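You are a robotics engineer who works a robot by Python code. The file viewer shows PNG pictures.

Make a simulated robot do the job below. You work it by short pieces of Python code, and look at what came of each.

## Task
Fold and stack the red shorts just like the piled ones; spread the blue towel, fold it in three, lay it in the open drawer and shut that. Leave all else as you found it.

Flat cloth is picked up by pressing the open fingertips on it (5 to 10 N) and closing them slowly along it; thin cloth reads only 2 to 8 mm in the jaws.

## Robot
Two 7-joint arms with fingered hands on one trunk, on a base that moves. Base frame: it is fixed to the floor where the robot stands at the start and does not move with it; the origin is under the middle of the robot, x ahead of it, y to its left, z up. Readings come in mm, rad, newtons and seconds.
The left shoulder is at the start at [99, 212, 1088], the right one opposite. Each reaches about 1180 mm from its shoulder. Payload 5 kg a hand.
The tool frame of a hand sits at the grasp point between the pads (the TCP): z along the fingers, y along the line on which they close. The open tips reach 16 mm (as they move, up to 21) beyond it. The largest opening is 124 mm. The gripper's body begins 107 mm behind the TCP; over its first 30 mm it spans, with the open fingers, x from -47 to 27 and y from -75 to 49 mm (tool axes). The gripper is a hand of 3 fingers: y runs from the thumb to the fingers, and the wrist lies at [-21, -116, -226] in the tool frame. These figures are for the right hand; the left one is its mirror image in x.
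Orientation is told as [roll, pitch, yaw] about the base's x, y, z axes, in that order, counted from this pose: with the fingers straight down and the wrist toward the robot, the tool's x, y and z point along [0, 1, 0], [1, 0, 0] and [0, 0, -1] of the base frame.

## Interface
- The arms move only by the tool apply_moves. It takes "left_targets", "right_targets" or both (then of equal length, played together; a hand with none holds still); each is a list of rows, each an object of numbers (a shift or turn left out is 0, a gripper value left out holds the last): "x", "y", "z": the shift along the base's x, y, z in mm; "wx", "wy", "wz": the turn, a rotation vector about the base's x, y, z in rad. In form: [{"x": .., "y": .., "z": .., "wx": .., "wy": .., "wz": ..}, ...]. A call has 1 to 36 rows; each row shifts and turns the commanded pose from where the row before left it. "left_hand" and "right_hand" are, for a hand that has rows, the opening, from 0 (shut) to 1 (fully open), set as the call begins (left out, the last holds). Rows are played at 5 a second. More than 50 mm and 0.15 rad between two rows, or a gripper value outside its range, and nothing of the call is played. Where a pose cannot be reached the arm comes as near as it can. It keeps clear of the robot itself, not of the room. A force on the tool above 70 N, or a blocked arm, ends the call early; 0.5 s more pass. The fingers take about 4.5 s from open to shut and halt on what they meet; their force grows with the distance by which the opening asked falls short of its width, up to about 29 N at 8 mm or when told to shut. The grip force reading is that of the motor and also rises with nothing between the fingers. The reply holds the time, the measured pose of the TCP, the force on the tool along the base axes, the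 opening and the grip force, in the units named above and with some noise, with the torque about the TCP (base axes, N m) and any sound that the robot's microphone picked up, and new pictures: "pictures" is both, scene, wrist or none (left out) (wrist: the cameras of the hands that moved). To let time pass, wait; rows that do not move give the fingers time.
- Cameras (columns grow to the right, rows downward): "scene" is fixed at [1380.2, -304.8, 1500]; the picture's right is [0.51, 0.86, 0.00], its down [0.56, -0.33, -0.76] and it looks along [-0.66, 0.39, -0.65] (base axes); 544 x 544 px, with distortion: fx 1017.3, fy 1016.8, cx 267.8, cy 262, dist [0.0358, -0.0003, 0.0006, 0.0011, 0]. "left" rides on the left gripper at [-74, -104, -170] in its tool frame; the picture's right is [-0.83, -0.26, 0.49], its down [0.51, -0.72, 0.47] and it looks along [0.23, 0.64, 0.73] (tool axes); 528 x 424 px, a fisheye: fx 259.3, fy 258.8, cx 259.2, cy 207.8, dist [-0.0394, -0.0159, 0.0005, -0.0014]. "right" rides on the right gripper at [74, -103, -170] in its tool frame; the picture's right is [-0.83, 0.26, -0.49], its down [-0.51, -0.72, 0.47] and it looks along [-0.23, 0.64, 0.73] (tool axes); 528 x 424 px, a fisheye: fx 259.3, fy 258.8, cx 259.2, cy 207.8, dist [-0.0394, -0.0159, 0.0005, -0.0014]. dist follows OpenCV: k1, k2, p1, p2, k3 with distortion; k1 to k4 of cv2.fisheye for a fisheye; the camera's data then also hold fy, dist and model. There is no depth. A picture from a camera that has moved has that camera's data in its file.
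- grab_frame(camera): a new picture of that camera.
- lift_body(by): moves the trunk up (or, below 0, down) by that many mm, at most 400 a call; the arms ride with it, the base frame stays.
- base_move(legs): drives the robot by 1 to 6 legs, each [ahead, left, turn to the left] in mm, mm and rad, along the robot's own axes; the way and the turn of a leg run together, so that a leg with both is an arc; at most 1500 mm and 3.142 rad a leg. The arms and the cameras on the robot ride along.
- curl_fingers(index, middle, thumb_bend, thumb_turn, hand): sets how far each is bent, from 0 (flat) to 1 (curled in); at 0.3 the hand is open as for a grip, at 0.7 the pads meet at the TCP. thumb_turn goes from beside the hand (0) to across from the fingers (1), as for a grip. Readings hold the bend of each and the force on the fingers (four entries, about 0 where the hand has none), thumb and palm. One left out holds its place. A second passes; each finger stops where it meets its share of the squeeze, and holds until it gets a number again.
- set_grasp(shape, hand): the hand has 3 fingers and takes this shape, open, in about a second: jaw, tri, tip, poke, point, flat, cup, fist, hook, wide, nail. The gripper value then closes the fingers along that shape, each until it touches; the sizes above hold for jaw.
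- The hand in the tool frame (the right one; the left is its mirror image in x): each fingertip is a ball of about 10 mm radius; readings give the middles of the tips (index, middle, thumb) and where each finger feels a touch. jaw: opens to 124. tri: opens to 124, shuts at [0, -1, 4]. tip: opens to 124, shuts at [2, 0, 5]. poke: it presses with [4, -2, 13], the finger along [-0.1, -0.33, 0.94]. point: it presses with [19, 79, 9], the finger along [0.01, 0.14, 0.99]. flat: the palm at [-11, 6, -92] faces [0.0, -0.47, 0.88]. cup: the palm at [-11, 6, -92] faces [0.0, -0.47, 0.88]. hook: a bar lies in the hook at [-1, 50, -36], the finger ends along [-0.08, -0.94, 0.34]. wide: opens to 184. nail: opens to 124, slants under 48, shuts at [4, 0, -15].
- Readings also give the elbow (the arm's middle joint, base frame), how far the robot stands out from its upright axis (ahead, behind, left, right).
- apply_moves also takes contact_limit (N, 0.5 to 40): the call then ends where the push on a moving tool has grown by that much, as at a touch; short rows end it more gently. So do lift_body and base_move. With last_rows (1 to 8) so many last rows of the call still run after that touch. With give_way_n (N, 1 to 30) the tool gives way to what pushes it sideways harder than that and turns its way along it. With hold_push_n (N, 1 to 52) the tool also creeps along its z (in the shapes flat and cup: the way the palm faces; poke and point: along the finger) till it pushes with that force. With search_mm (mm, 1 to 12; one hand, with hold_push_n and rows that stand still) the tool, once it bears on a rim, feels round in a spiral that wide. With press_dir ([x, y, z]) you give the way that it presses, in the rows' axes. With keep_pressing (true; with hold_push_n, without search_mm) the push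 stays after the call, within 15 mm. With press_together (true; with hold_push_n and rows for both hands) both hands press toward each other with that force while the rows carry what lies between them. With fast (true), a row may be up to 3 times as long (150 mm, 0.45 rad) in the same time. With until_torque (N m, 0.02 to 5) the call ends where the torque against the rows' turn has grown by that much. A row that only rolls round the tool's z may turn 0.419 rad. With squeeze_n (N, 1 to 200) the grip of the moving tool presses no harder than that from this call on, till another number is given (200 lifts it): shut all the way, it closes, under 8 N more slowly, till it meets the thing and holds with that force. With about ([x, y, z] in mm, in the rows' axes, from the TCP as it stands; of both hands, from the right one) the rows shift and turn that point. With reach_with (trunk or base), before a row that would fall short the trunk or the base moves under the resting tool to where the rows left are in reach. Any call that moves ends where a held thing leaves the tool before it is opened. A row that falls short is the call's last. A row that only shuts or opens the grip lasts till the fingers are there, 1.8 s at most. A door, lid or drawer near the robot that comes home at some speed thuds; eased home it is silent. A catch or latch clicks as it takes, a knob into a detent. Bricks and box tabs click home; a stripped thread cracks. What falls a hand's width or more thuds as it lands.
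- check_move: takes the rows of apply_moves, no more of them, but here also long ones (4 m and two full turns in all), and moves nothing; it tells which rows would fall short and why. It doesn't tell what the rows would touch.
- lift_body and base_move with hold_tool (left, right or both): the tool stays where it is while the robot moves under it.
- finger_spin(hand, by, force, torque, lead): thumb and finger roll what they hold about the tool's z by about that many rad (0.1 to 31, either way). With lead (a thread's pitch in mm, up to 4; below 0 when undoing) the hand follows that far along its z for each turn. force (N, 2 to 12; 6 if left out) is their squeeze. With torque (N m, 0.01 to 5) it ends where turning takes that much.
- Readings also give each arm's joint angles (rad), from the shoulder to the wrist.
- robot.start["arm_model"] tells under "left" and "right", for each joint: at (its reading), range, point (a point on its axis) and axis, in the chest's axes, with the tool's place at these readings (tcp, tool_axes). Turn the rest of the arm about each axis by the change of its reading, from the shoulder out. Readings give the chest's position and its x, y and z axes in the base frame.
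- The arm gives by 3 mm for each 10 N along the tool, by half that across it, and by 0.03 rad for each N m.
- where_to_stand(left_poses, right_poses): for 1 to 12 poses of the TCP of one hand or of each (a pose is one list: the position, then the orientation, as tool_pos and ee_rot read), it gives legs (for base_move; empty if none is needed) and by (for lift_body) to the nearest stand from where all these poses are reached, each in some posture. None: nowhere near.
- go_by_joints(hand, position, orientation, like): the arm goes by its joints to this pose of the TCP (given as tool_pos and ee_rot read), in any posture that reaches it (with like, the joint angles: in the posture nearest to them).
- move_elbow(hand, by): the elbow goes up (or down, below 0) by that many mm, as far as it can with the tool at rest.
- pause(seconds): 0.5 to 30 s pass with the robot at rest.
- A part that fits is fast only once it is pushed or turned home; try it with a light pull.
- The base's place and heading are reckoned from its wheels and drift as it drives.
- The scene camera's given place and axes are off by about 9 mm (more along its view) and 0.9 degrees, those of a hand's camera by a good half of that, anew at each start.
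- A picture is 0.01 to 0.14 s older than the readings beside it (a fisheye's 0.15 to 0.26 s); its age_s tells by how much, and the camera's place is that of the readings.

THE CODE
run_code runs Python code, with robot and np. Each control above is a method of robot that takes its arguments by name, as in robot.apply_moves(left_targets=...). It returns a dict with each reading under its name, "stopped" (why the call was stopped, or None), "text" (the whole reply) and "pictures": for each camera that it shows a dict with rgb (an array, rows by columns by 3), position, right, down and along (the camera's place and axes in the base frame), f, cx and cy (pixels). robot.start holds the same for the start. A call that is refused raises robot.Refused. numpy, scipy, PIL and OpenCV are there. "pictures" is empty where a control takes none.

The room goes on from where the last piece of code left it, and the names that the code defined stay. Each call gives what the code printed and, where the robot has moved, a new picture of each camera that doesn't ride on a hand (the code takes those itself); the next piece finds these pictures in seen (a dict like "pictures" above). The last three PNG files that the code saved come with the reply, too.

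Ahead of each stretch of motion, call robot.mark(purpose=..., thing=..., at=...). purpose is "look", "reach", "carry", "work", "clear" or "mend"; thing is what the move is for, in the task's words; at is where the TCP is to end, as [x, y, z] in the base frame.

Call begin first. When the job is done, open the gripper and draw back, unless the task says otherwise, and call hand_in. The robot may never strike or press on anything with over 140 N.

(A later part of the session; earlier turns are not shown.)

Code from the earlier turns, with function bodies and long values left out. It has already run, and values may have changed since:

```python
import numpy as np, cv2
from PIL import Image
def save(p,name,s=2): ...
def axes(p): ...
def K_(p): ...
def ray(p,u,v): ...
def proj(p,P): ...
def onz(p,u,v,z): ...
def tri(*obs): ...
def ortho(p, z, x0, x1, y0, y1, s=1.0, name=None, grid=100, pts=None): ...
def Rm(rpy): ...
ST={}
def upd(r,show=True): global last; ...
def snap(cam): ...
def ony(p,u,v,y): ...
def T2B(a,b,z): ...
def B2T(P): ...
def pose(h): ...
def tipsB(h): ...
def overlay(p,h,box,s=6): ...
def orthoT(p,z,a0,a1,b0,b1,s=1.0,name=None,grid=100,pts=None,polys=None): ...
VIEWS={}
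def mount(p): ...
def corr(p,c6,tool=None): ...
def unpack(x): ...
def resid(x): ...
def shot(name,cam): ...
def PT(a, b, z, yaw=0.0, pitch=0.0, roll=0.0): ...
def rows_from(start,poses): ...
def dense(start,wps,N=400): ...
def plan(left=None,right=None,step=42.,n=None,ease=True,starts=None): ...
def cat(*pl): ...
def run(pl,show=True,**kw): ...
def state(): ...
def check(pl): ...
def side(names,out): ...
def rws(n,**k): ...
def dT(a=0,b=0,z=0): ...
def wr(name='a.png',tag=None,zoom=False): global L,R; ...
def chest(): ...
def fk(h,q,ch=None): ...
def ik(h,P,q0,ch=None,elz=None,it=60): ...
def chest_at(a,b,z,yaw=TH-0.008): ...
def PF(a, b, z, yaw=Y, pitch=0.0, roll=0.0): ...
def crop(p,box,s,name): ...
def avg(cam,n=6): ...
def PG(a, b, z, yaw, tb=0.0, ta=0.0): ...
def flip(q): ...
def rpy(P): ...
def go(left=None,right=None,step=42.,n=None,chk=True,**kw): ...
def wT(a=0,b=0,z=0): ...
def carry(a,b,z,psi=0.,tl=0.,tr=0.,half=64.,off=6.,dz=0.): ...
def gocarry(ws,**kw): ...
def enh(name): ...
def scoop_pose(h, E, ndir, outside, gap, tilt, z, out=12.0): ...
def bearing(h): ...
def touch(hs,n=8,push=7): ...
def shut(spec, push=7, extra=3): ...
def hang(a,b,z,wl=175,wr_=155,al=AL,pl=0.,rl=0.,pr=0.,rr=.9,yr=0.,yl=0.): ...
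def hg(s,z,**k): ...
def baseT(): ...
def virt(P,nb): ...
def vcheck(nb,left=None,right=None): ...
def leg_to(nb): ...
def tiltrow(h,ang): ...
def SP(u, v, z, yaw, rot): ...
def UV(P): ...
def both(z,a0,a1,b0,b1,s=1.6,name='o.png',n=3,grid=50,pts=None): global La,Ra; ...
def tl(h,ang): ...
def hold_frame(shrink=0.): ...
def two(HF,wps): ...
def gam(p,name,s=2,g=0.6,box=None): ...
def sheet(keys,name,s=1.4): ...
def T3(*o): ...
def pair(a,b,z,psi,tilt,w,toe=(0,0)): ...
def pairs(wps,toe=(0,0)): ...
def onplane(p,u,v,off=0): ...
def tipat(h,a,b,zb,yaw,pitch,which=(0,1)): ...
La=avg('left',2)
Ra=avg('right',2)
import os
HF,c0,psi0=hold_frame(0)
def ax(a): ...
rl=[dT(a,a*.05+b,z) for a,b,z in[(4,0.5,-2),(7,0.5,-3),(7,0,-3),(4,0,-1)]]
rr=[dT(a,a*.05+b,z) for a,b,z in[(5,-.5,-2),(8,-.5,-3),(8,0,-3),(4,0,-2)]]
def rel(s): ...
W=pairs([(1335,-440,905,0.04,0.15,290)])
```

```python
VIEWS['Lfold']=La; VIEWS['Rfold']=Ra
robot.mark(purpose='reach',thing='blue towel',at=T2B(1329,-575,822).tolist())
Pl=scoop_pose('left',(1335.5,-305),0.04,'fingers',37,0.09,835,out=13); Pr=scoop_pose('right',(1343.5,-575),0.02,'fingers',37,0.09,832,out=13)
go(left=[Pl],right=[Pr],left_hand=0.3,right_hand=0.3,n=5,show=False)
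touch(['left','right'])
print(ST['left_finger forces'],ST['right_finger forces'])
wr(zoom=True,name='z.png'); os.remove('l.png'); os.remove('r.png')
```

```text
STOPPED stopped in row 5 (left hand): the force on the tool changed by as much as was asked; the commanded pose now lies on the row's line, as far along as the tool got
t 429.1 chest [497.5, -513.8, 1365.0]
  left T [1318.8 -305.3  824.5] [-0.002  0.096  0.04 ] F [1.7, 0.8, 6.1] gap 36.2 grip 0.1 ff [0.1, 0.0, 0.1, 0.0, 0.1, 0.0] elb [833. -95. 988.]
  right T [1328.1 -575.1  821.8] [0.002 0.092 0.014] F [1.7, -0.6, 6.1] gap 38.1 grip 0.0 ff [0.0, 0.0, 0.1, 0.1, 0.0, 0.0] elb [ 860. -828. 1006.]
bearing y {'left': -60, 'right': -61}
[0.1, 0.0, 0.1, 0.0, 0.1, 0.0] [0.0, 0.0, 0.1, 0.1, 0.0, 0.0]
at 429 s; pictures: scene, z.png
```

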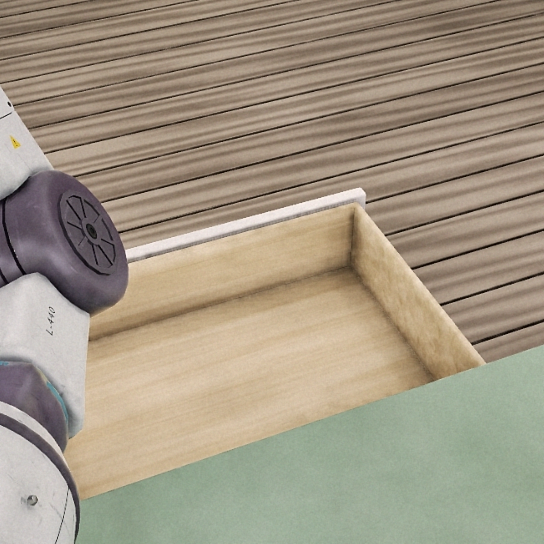

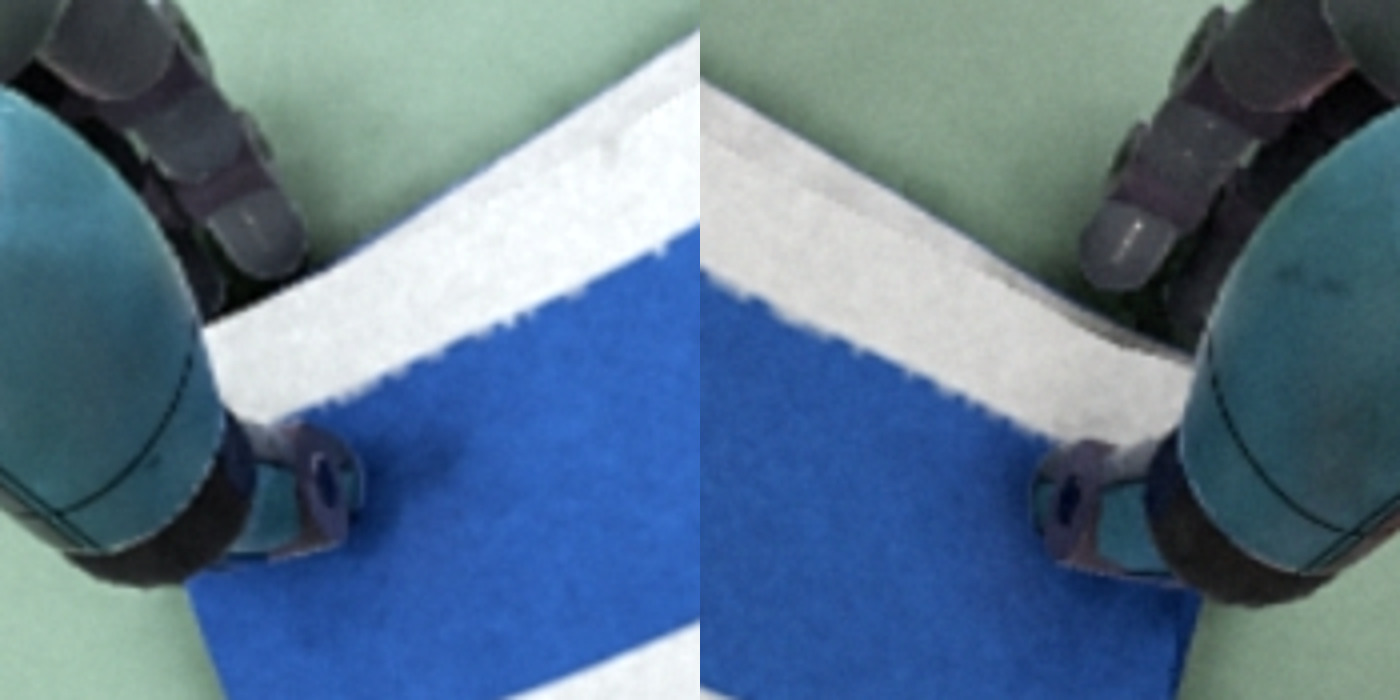

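```python
robot.mark(purpose='carry',thing='blue towel',at=T2B(1250,-578,1060).tolist())
run({'left_targets':[tl('left',0.04),dT(0),dT(0)],'right_targets':[tl('right',0.04),dT(0),dT(0)]},hold_push_n=7,show=False)
print(ST['left_finger forces'],ST['right_finger forces'])
shut({'left':(np.pi+0.03,5),'right':(np.pi+0.03,5)},push=7)
HF,c0,psi0=hold_frame(0); print(c0,psi0)
W=two(HF,[(c0[0],c0[1],852,psi0,0),(c0[0]-12,c0[1],900,psi0,-0.05)])
go(left=W['left'],right=W['right'],step=18)
wr(tag='u3')
```

```text
[3.0, 0.0, 0.0, 0.0, 0.1, 0.1] [3.5, 0.0, 0.0, 0.1, 0.0, 0.0]
t 434.6 chest [497.6, -513.7, 1364.9]
  left T [1314.7 -306.2  826. ] [-0.002  0.124  0.042] F [3.1, -1.4, 6.2] gap 0.0 grip 29.3 ff [0.0, 0.1, 0.0, 0.0, 0.0, 0.0] elb [836. -96. 990.]
  right T [1323.2 -574.4  825. ] [0.    0.129 0.014] F [1.8, 1.3, 7.0] gap 0.0 grip 28.6 ff [0.0, 0.0, 0.0, 0.0, 0.0, 0.0] elb [ 863. -827. 1008.]
{'left': [[-10.3, 1.6, 4.7], [17.7, 0.4, 4.3], [-1.1, -22.0, 3.7]], 'right': [[8.2, -0.7, 4.3], [-18.3, -0.2, 3.6], [-0.6, -22.2, 4.2]]}
[1318.964 -440.293  825.5  ] 0.03153715024273894
t 436.6 chest [499.1, -514.1, 1364.9]
  left T [1302.4 -305.8  896.4] [0.   0.08 0.04] F [0.6, -1.6, -0.3] gap 0.0 grip 29.4 ff [0.0, 0.0, 0.0, 0.1, 0.0, 0.0] elb [836. -82. 996.]
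  right T [1311.2 -574.8  895.9] [0.005 0.084 0.014] F [0.5, 1.3, -0.5] gap 0.0 grip 28.6 ff [0.0, 0.0, 0.1, 0.0, 0.0, 0.0] elb [ 863. -843. 1017.]
at 437 s; pictures: scene, l.png, r.png
```

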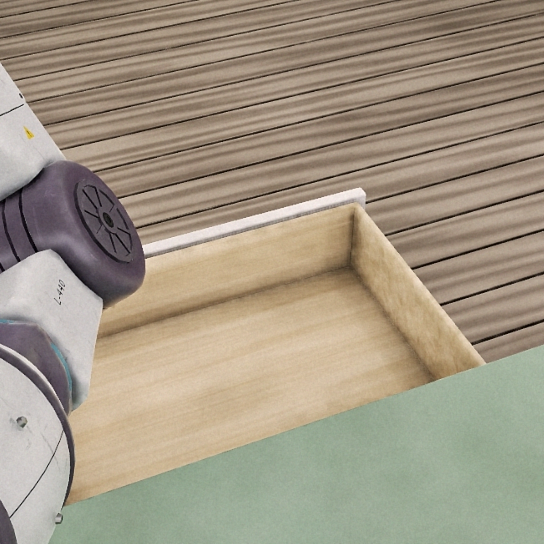

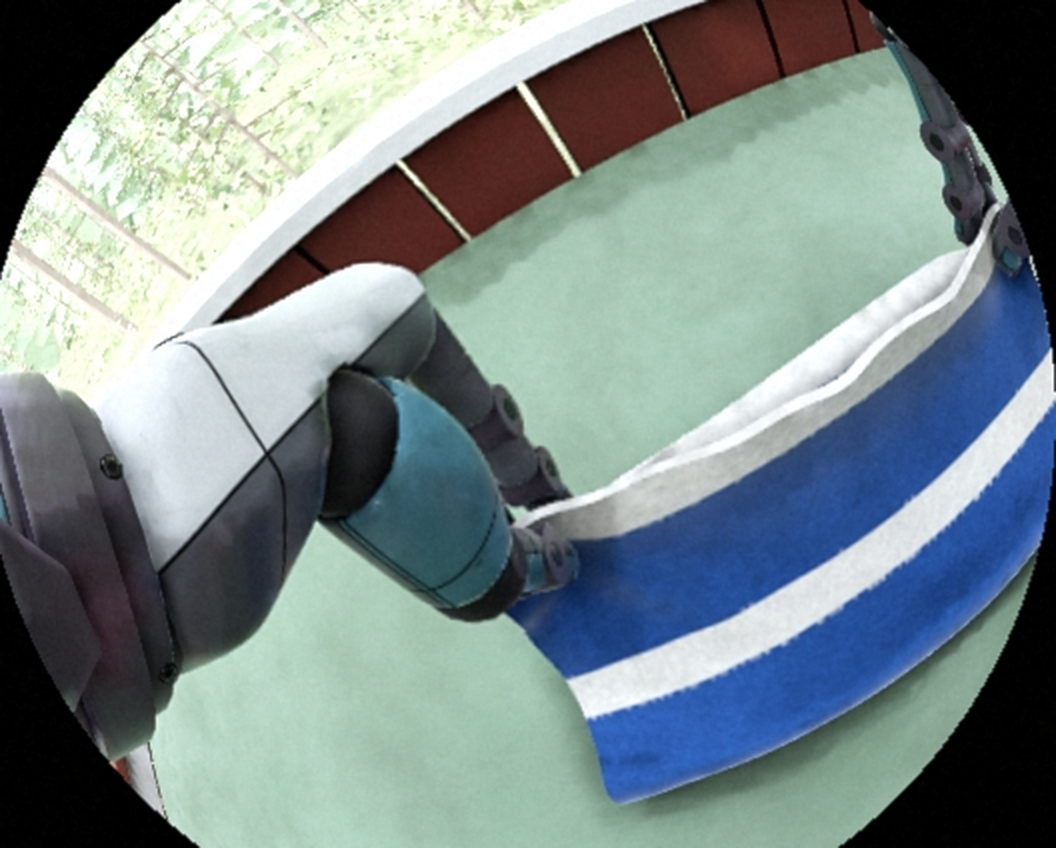

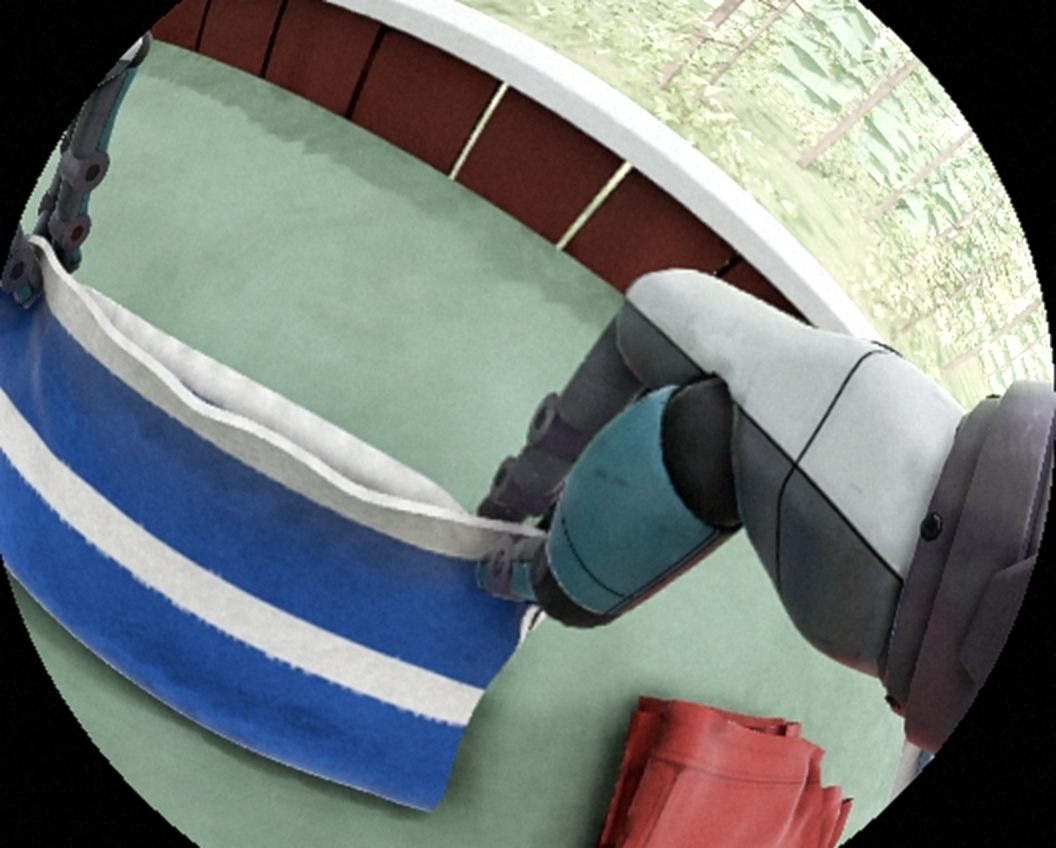

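```python
La=avg('left',5);Ra=avg('right',5)
gam(La,'l.png',s=9,g=0.9,box=(420,70,528,190)); gam(Ra,'r.png',s=9,g=0.9,box=(0,90,110,200)); gam(Ra,'z.png',s=8,g=0.8,box=(190,225,310,350))
def onb(p,u,v,b):
    o=B2T(p['position']); d=B2T(ray(p,u,v)); return (o+d*(b-o[1])/d[1]).round()
print(onb(La,958/2,250/2,-555),onb(Ra,82/2,286/2,-325),onb(Ra,527/2,632/2,-610))
print([B2T(t).round() for t in tipsB('left')],[B2T(t).round() for t in tipsB('right')])
```

```text
[1317. -555.  875.] [1308. -325.  864.] [1278. -610.  860.]
[array([1304., -316.,  892.]), array([1302., -288.,  892.]), array([1280., -308.,  894.])] [array([1312., -565.,  892.]), array([1311., -593.,  892.]), array([1290., -575.,  894.])]
at 437 s; pictures: l.png, r.png, z.png
```

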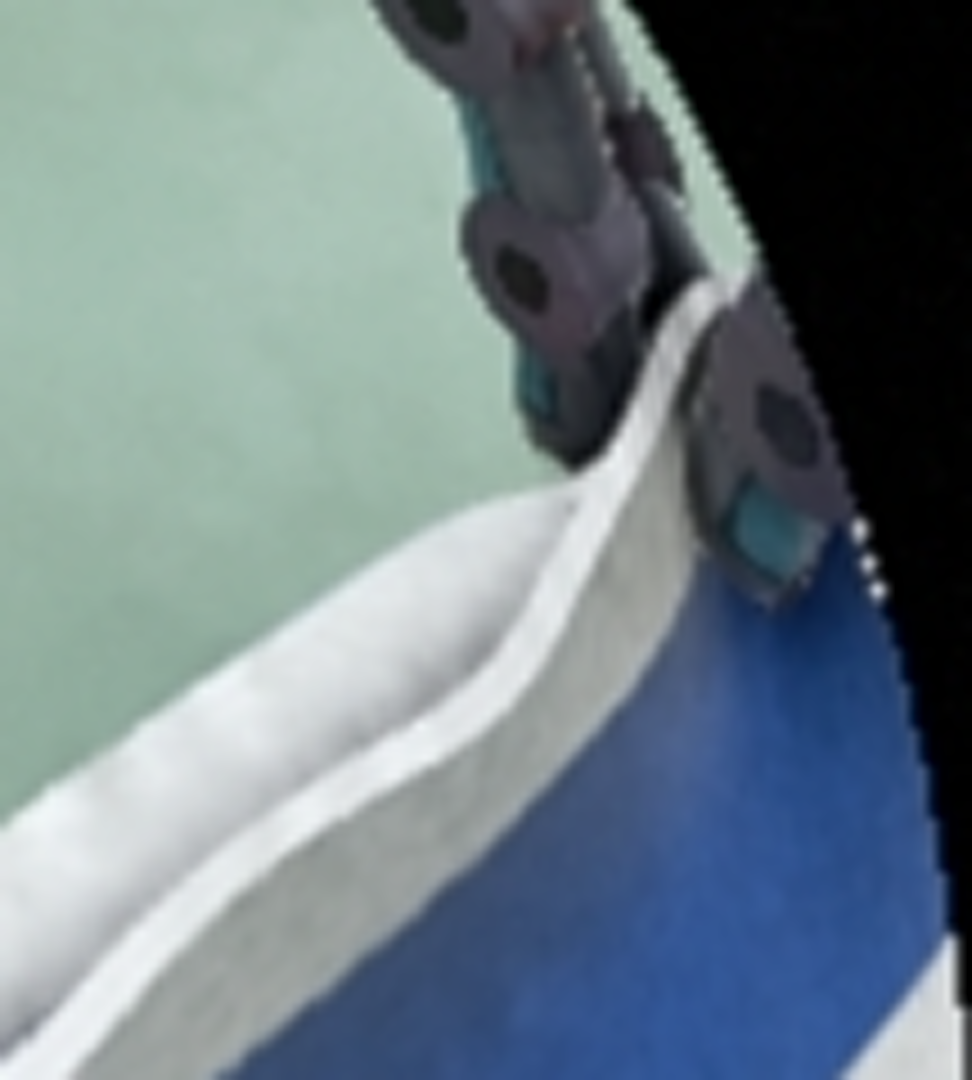

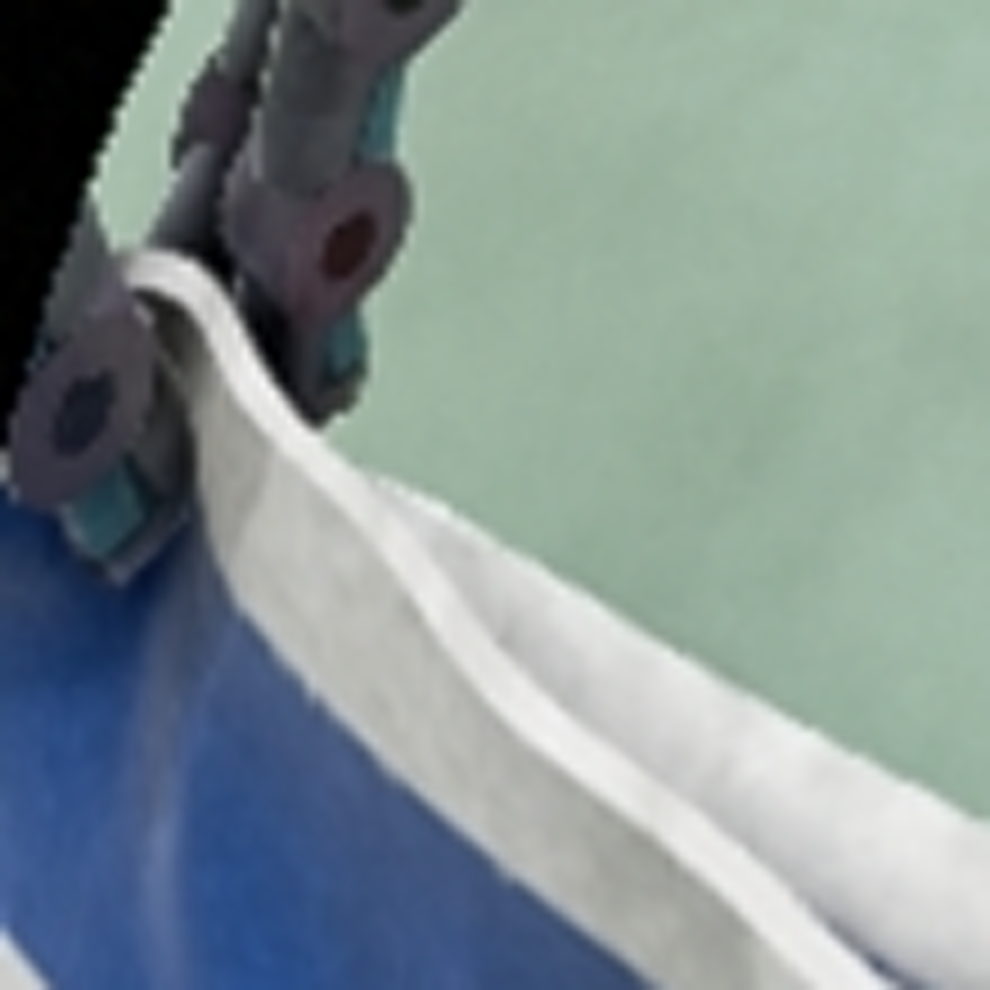

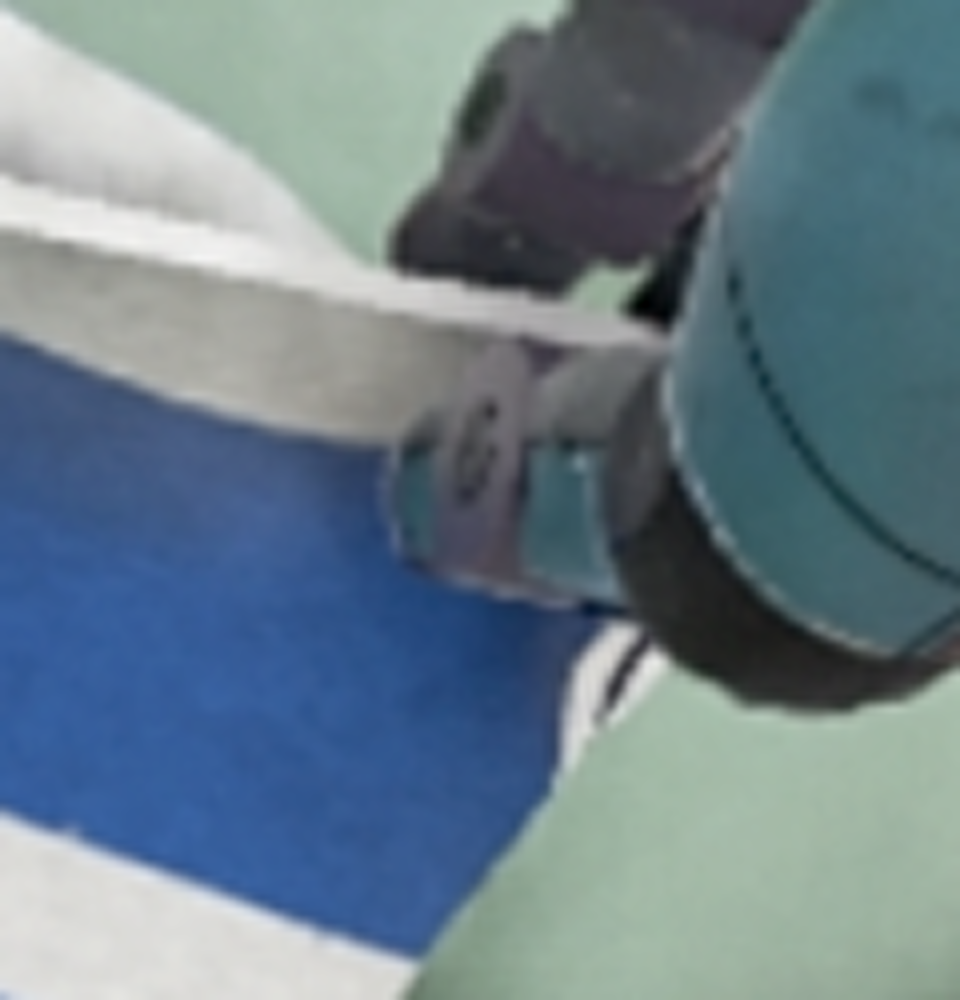

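```python
print('left side',[onb(La,u/2,v/2,b) for u,v,b in[(510,615,-268),(568,680,-270),(587,718,-271),(603,780,-273),(618,805,-274)]])
print('right side',[onb(Ra,u/2,v/2,b) for u,v,b in[(520,640,-608),(484,689,-611),(467,725,-612),(432,810,-616)]])
print(B2T(La['position']).round(),B2T(Ra['position']).round())
both(812,1100,1440,-660,-230,s=1.6,n=3,grid=25)
a=np.array(Image.open('o.png')).astype(float); g=cv2.GaussianBlur(a[...,1],(0,0),1.5); Image.fromarray(np.clip((g-150)*4,0,255).astype(np.uint8)).save('g.png')
```

```text
left side [array([1275., -268.,  860.]), array([1239., -270.,  822.]), array([1216., -271.,  816.]), array([1180., -273.,  826.]), array([1162., -274.,  821.])]
right side [array([1273., -608.,  860.]), array([1247., -611.,  832.]), array([1226., -612.,  826.]), array([1170., -616.,  814.])]
[1216. -379. 1075.] [1223. -505. 1078.]
at 437 s; pictures: o2.png, o.png, g.png
```

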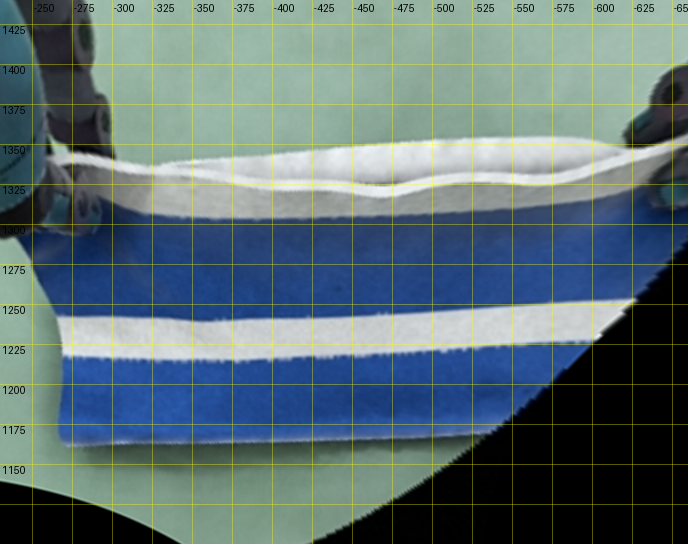

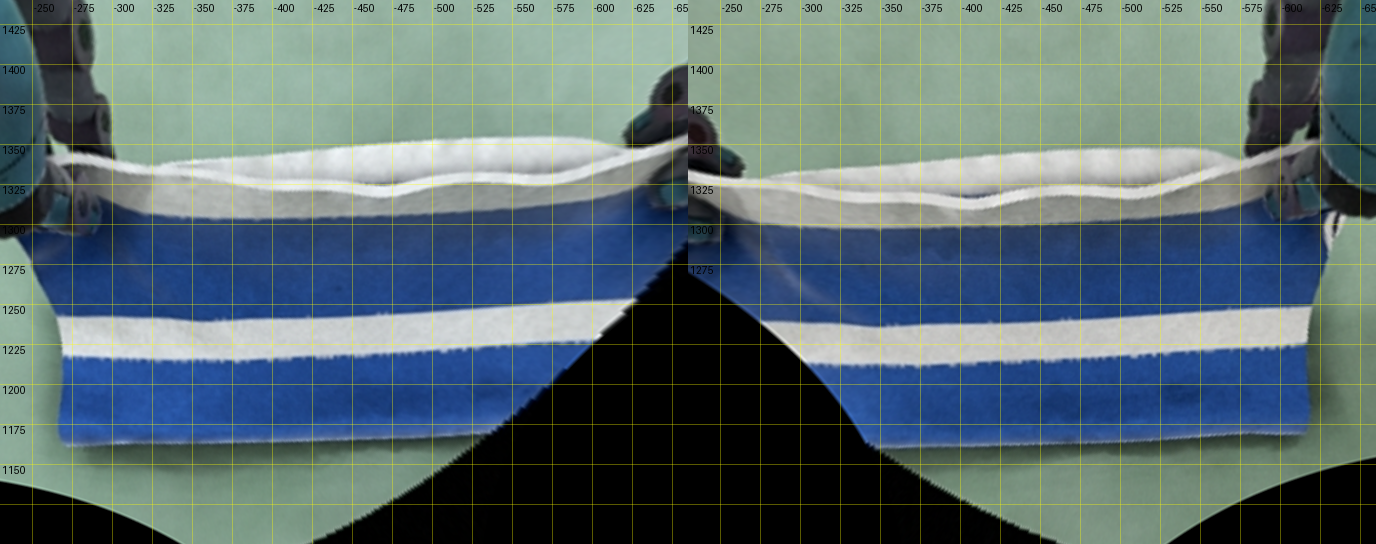

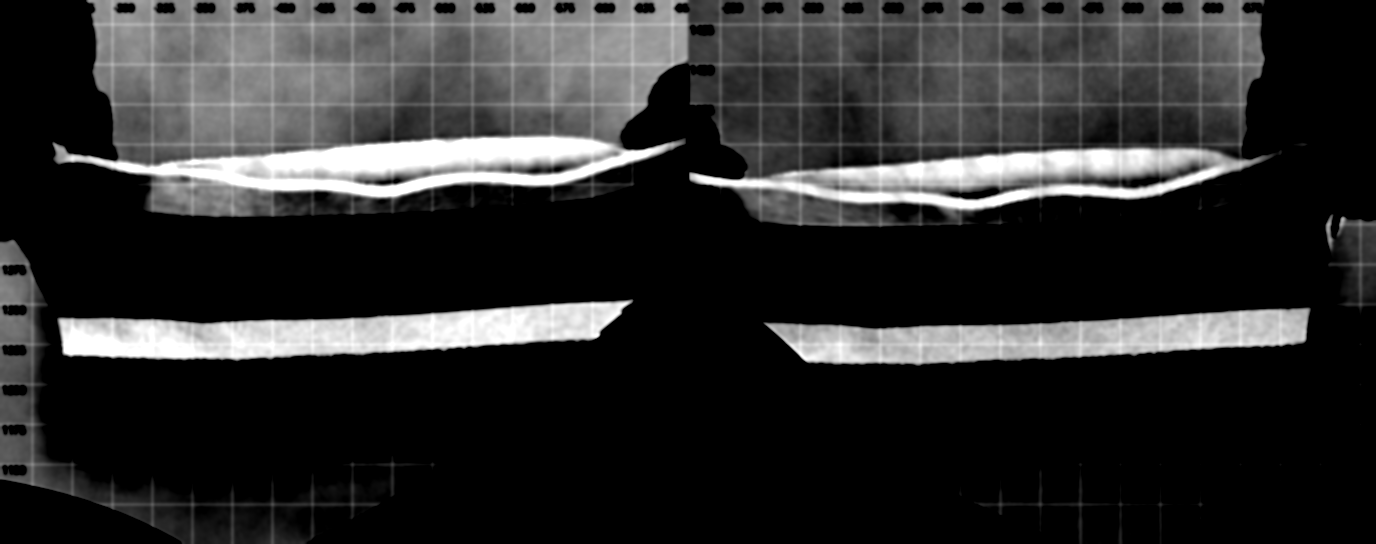

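```python
HF={h:(HF[h][0]*np.array([1,0.996,1]),HF[h][1]) for h in HF}
W=two(HF,[(1272,c0[1]-1,955,psi0,0.3)])
go(left=W['left'],right=W['right'],step=18)
La=avg('left',3);Ra=avg('right',3); gam(La,'l.png',g=0.9); gam(Ra,'r.png',g=0.9)
```

```text
t 439.4 chest [499.0, -514.1, 1364.9]
  left T [1268.2 -307.6  955.7] [-0.002  0.417  0.042] F [0.8, -1.5, -0.8] gap 0.0 grip 29.2 ff [0.1, 0.1, 0.0, 0.0, 0.0, 0.0] elb [ 890. -103. 1033.]
  right T [1276.7 -575.6  954.2] [-0.012  0.421  0.014] F [1.0, 0.8, -0.8] gap 0.0 grip 28.6 ff [0.0, 0.0, 0.1, 0.0, 0.1, 0.0] elb [ 915. -821. 1053.]
at 440 s; pictures: scene, l.png, r.png
```

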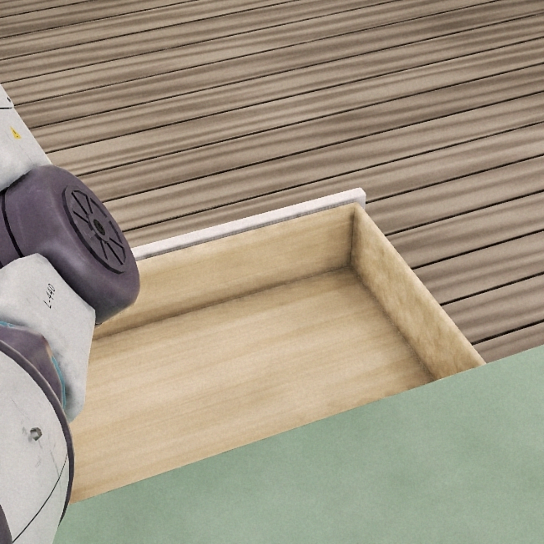

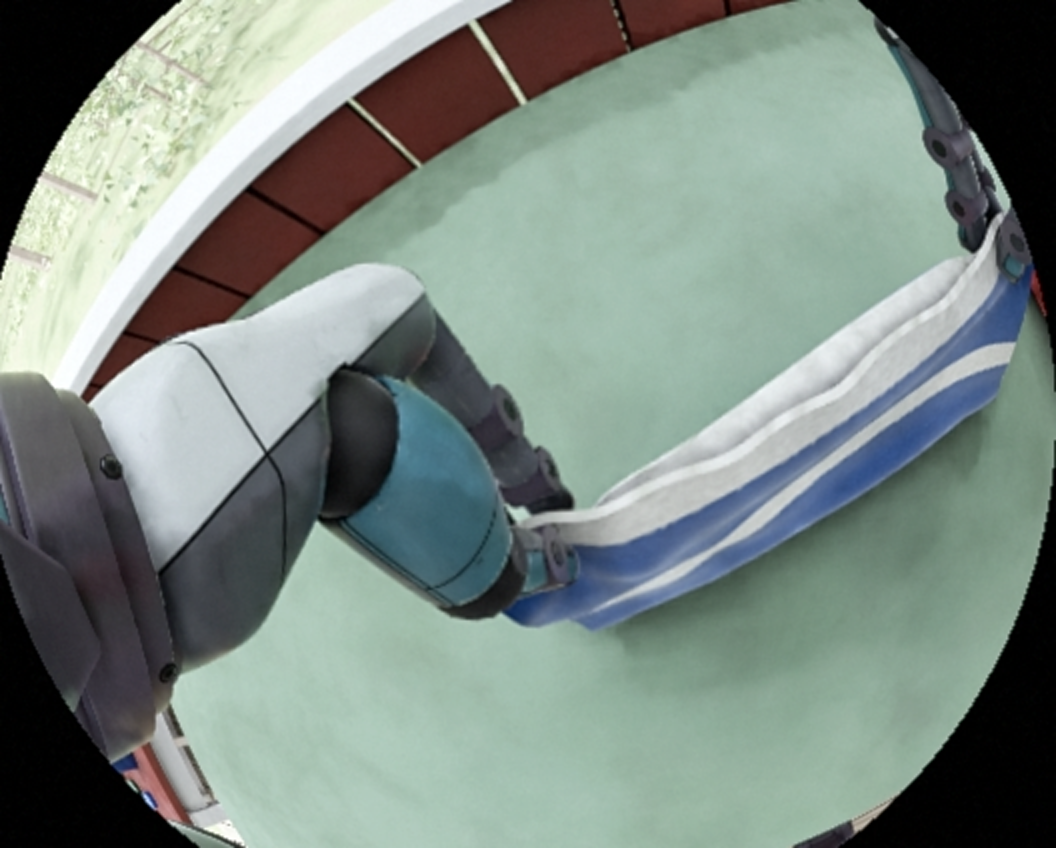

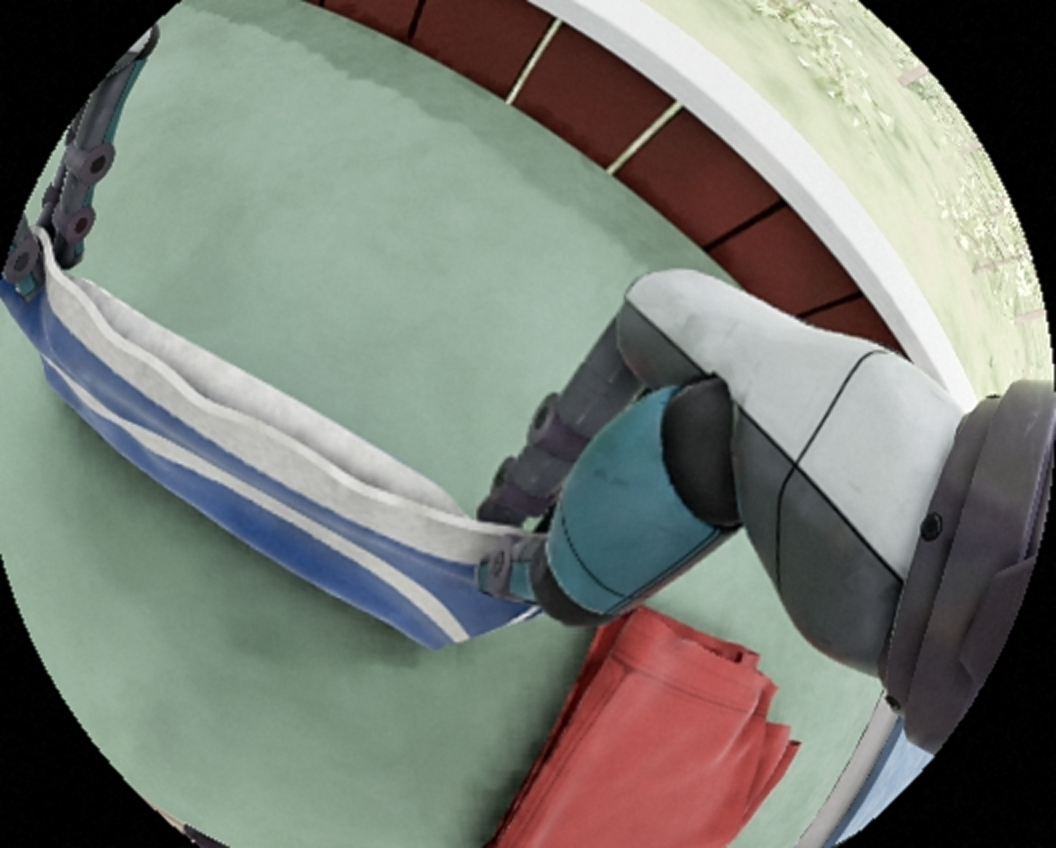

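```python
W=two(HF,[(880,108,1000,0,-0.1),(880,108,870,0,-0.15),(790,108,780,0,-0.3),(700,108,705,0,-0.45),(680,108,850,0,-0.4)])
Rp=[PT(500,20,850,0,-0.7),PT(520,60,715,0,-0.9),PT(900,60,715,0,-0.9)]
for a0 in(-60,0,60,120,180):
    vcheck((a0,108,0),W['left']+[W['left'][-1]]*3,W['right']+Rp)
print(ST['trunk travel left (down, up)'])
```

```text
(-60, 108, 0) ['every row is in reach']
(0, 108, 0) ['every row is in reach']
(60, 108, 0) ['every row is in reach']
(120, 108, 0) ['every row is in reach']
(180, 108, 0) ['every row is in reach']
[-544.0, 20.0]
at 440 s; pictures: scene
```

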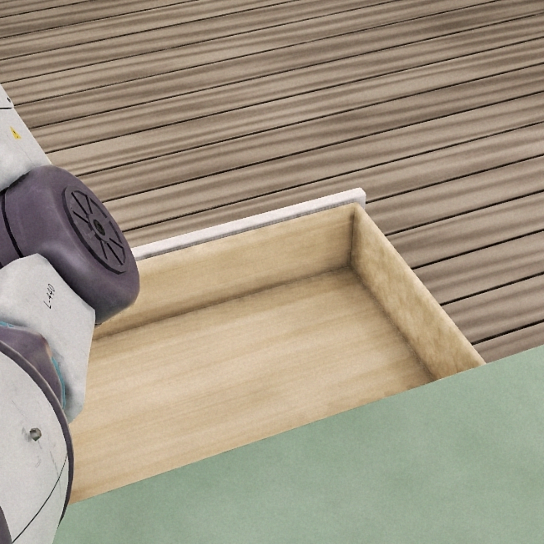

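```python
robot.mark(purpose='carry',thing='blue towel',at=T2B(780,-26,1040).tolist())
W=two(HF,[(1266,-436,1005,psi0,0.1),(1272,-427,1045,0.035,-0.05)])
go(left=W['left'],right=W['right'],step=24,show=False)
a0,b0,h0=baseT()
def legs_via(pts):
    cur=baseT(); out=[]
    for nb in pts:
        d=(Rm([0,0,-cur[2]])@np.array([nb[0]-cur[0],nb[1]-cur[1],0]))[:2]; t=nb[2]-cur[2]
        if abs(t)>1e-3: d=np.linalg.solve(np.array([[np.sin(t),-(1-np.cos(t))],[1-np.cos(t),np.sin(t)]])/t,d)
        out.append([float(d[0]),float(d[1]),float(t)]); cur=nb
    return out
r=upd(robot.base_move(legs=legs_via([(240,-370,0.01),(60,108,-0.015)])),False); print(r['stopped'],baseT()); state()
La=avg('left',3);Ra=avg('right',3); gam(La,'l.png',g=0.9); gam(Ra,'r.png',g=0.9)
```

```text
None (np.float64(58.37452304309802), np.float64(113.2887684613564), -0.02599999999999998)
t 448.1 chest [73.5, 110.5, 1364.9]
  left T [ 780.1  231.1 1045.7] [-0.002  0.081 -0.019] F [0.4, -0.2, -0.9] gap 0.0 grip 28.3 ff [0.1, 0.0, 0.0, 0.0, 0.0, 0.0] elb [ 399.  487. 1033.]
  right T [ 772.8  -35.6 1045.5] [ 0.005  0.081 -0.045] F [0.5, 0.2, -0.5] gap 0.0 grip 29.0 ff [0.0, 0.0, 0.0, 0.1, 0.1, 0.0] elb [ 382. -300. 1055.]
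at 448 s; pictures: scene, l.png, r.png
```

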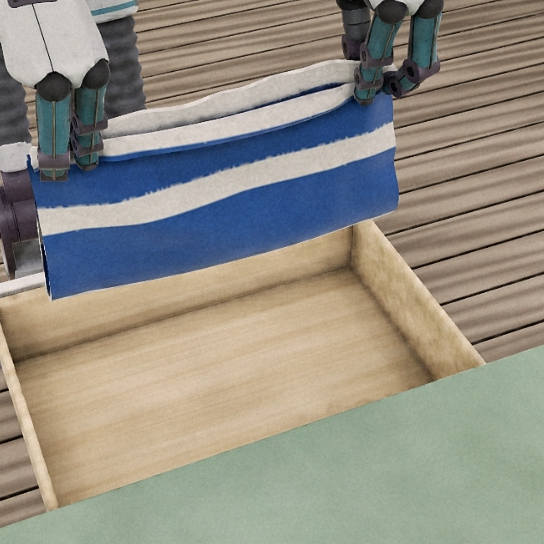

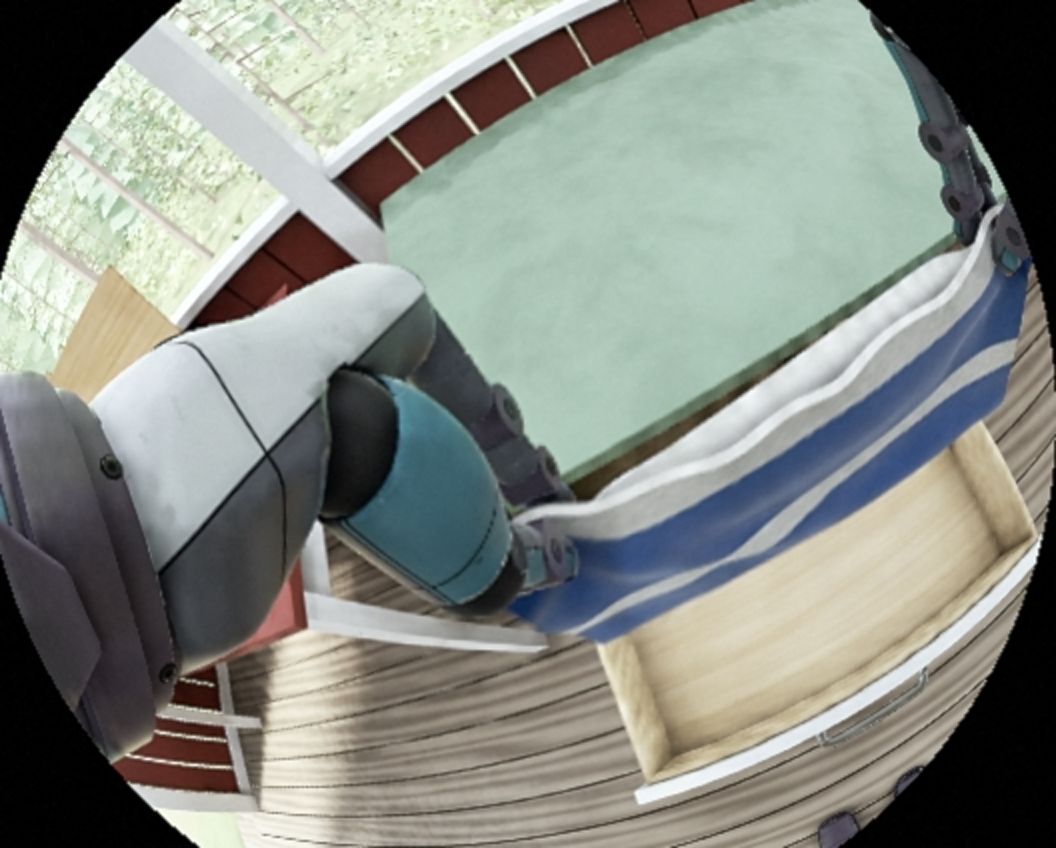

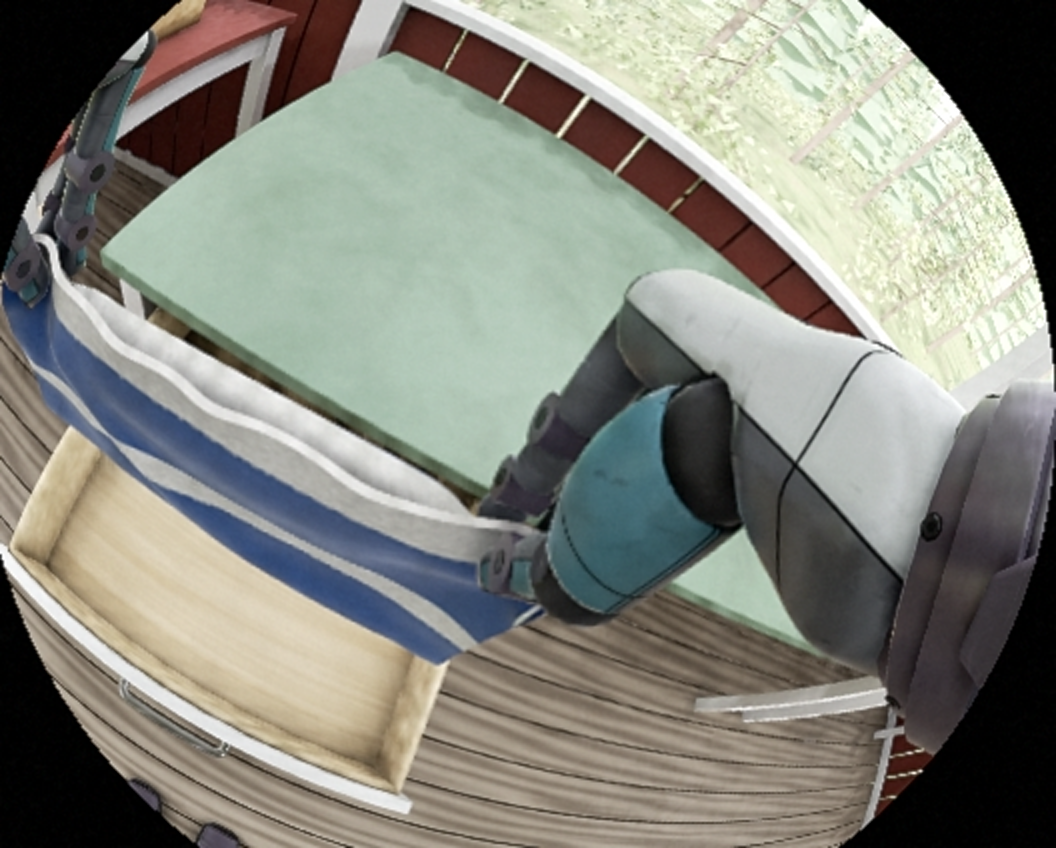

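```python
both(755,500,1000,-170,380,s=1.3,n=4,grid=50,name='o.png')
print('floor FL',T3((La,672/2,754/2),(Ra,47/2,561/2)),'floor FR',T3((La,1001/2,552/2),(Ra,379/2,760/2)))
print('rim FL',T3((La,657/2,772/2),(Ra,16/2,546/2)),'rim FR',T3((La,1030/2,537/2),(Ra,393/2,786/2)))
print('handle L',T3((La,823/2,743/2),(Ra,122/2,697/2)),'handle R',T3((La,925/2,688/2),(Ra,220/2,754/2)))
print('table edge',[B2T(onz(p,u/2,v/2,802)).round() for p,u,v in[(La,600,452),(La,900,262),(Ra,103,252),(Ra,480,490)]])
print('towel bottom',T3((La,605/2,642/2),(Ra,45/2,400/2)),T3((La,1003/2,405/2),(Ra,440/2,663/2)))
```

```text
floor FL (array([622., 327., 640.]), array([1.7, 1.7])) floor FR (array([ 603., -123.,  632.]), array([2.1, 2.1]))
rim FL (array([623., 313., 759.]), array([0.6, 0.6])) rim FR (array([ 600., -114.,  741.]), array([2.2, 2.2]))
handle L (array([549., 169., 666.]), array([4.9, 4.9])) handle R (array([544.,  48., 678.]), array([2.2, 2.2]))
table edge [array([919., 231., 802.]), array([ 911., -142.,  802.]), array([927., 398., 802.]), array([898., -86., 802.])]
towel bottom (array([743., 267., 898.]), array([1.3, 1.3])) (array([722., -77., 874.]), array([1.4, 1.4]))
at 449 s; pictures: o1.png, o2.png, o.png
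```

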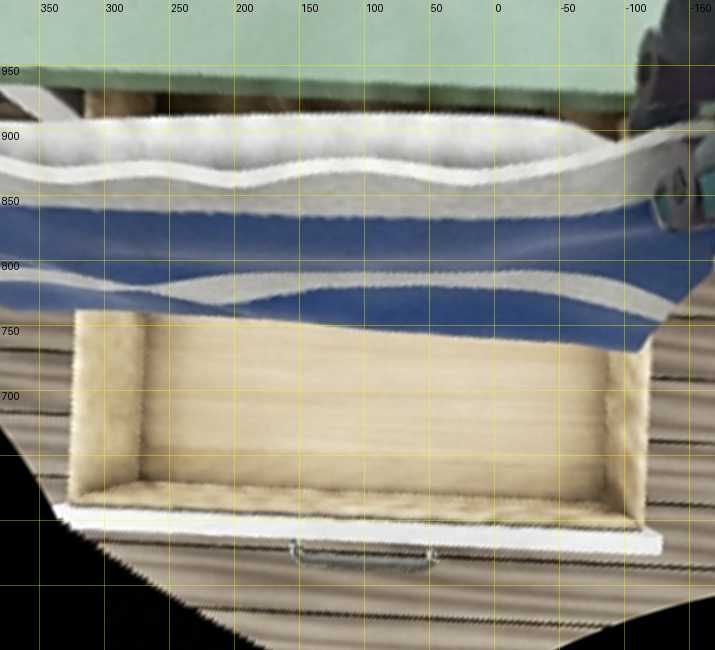

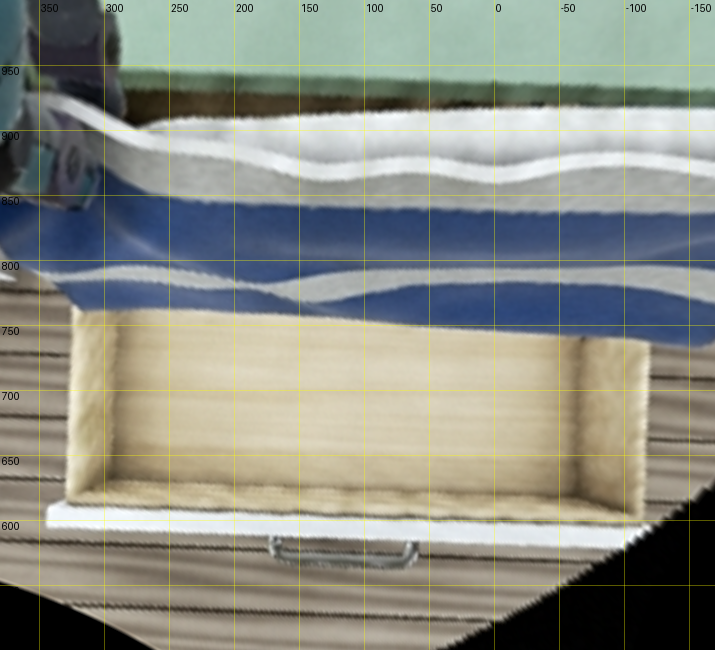

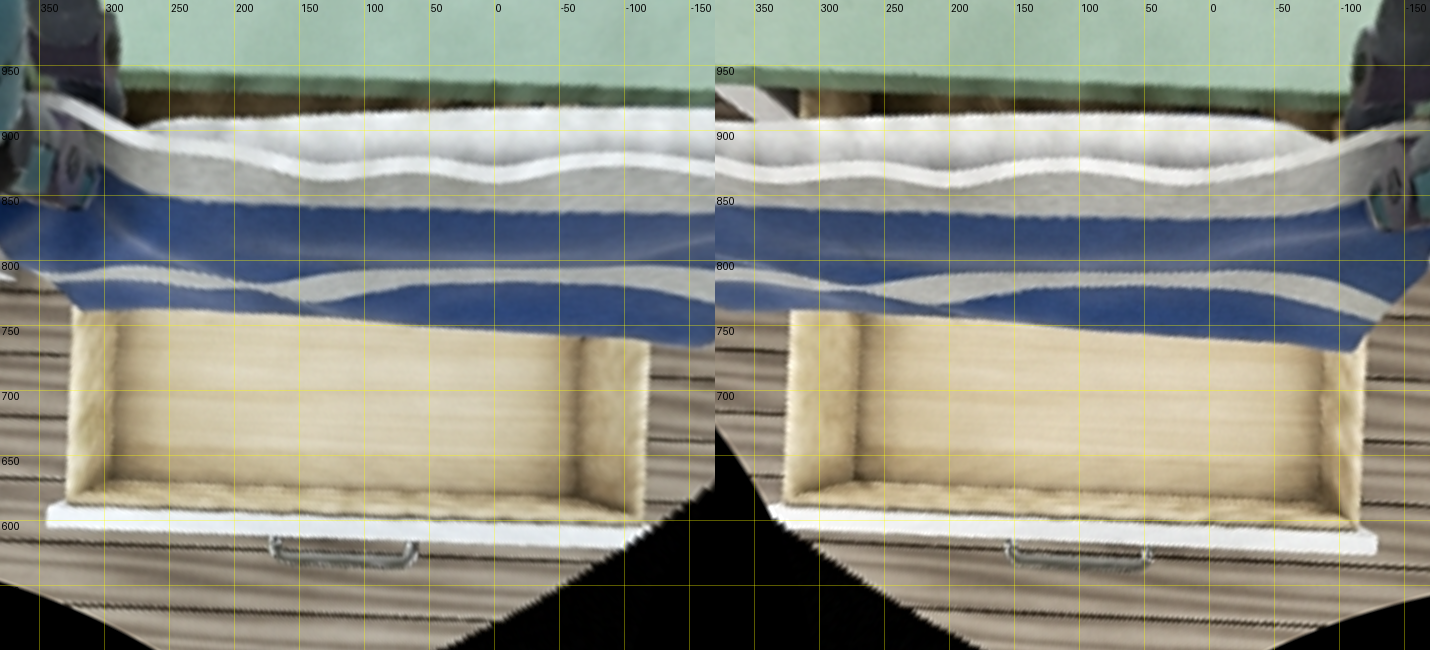

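```python
robot.mark(purpose='carry',thing='blue towel',at=T2B(808,-34,705).tolist())
W=two(HF,[(725,103,965,-0.033,-0.03),(700,105,895,-0.033,0.0),(688,106,850,-0.033,0.05),(735,104,795,-0.033,0.15),(778,102,748,-0.033,0.22)])
go(left=W['left'],right=W['right'],step=20)
La=avg('left',3);Ra=avg('right',3); gam(La,'l.png',g=0.9); gam(Ra,'r.png',g=0.9)
```

```text
t 453.2 chest [73.8, 108.8, 1364.6]
  left T [782.6 233.6 748.5] [ 0.002  0.337 -0.019] F [0.8, -0.3, -0.3] gap 0.0 grip 28.9 ff [0.1, 0.1, 0.0, 0.0, 0.1, 0.0] elb [351. 450. 980.]
  right T [773.7 -33.2 747.2] [ 0.002  0.345 -0.045] F [0.8, -0.1, -0.3] gap 0.0 grip 29.3 ff [0.0, 0.0, 0.0, 0.0, 0.0, 0.0] elb [ 342. -249.  993.]
at 453 s; pictures: scene, l.png, r.png
```

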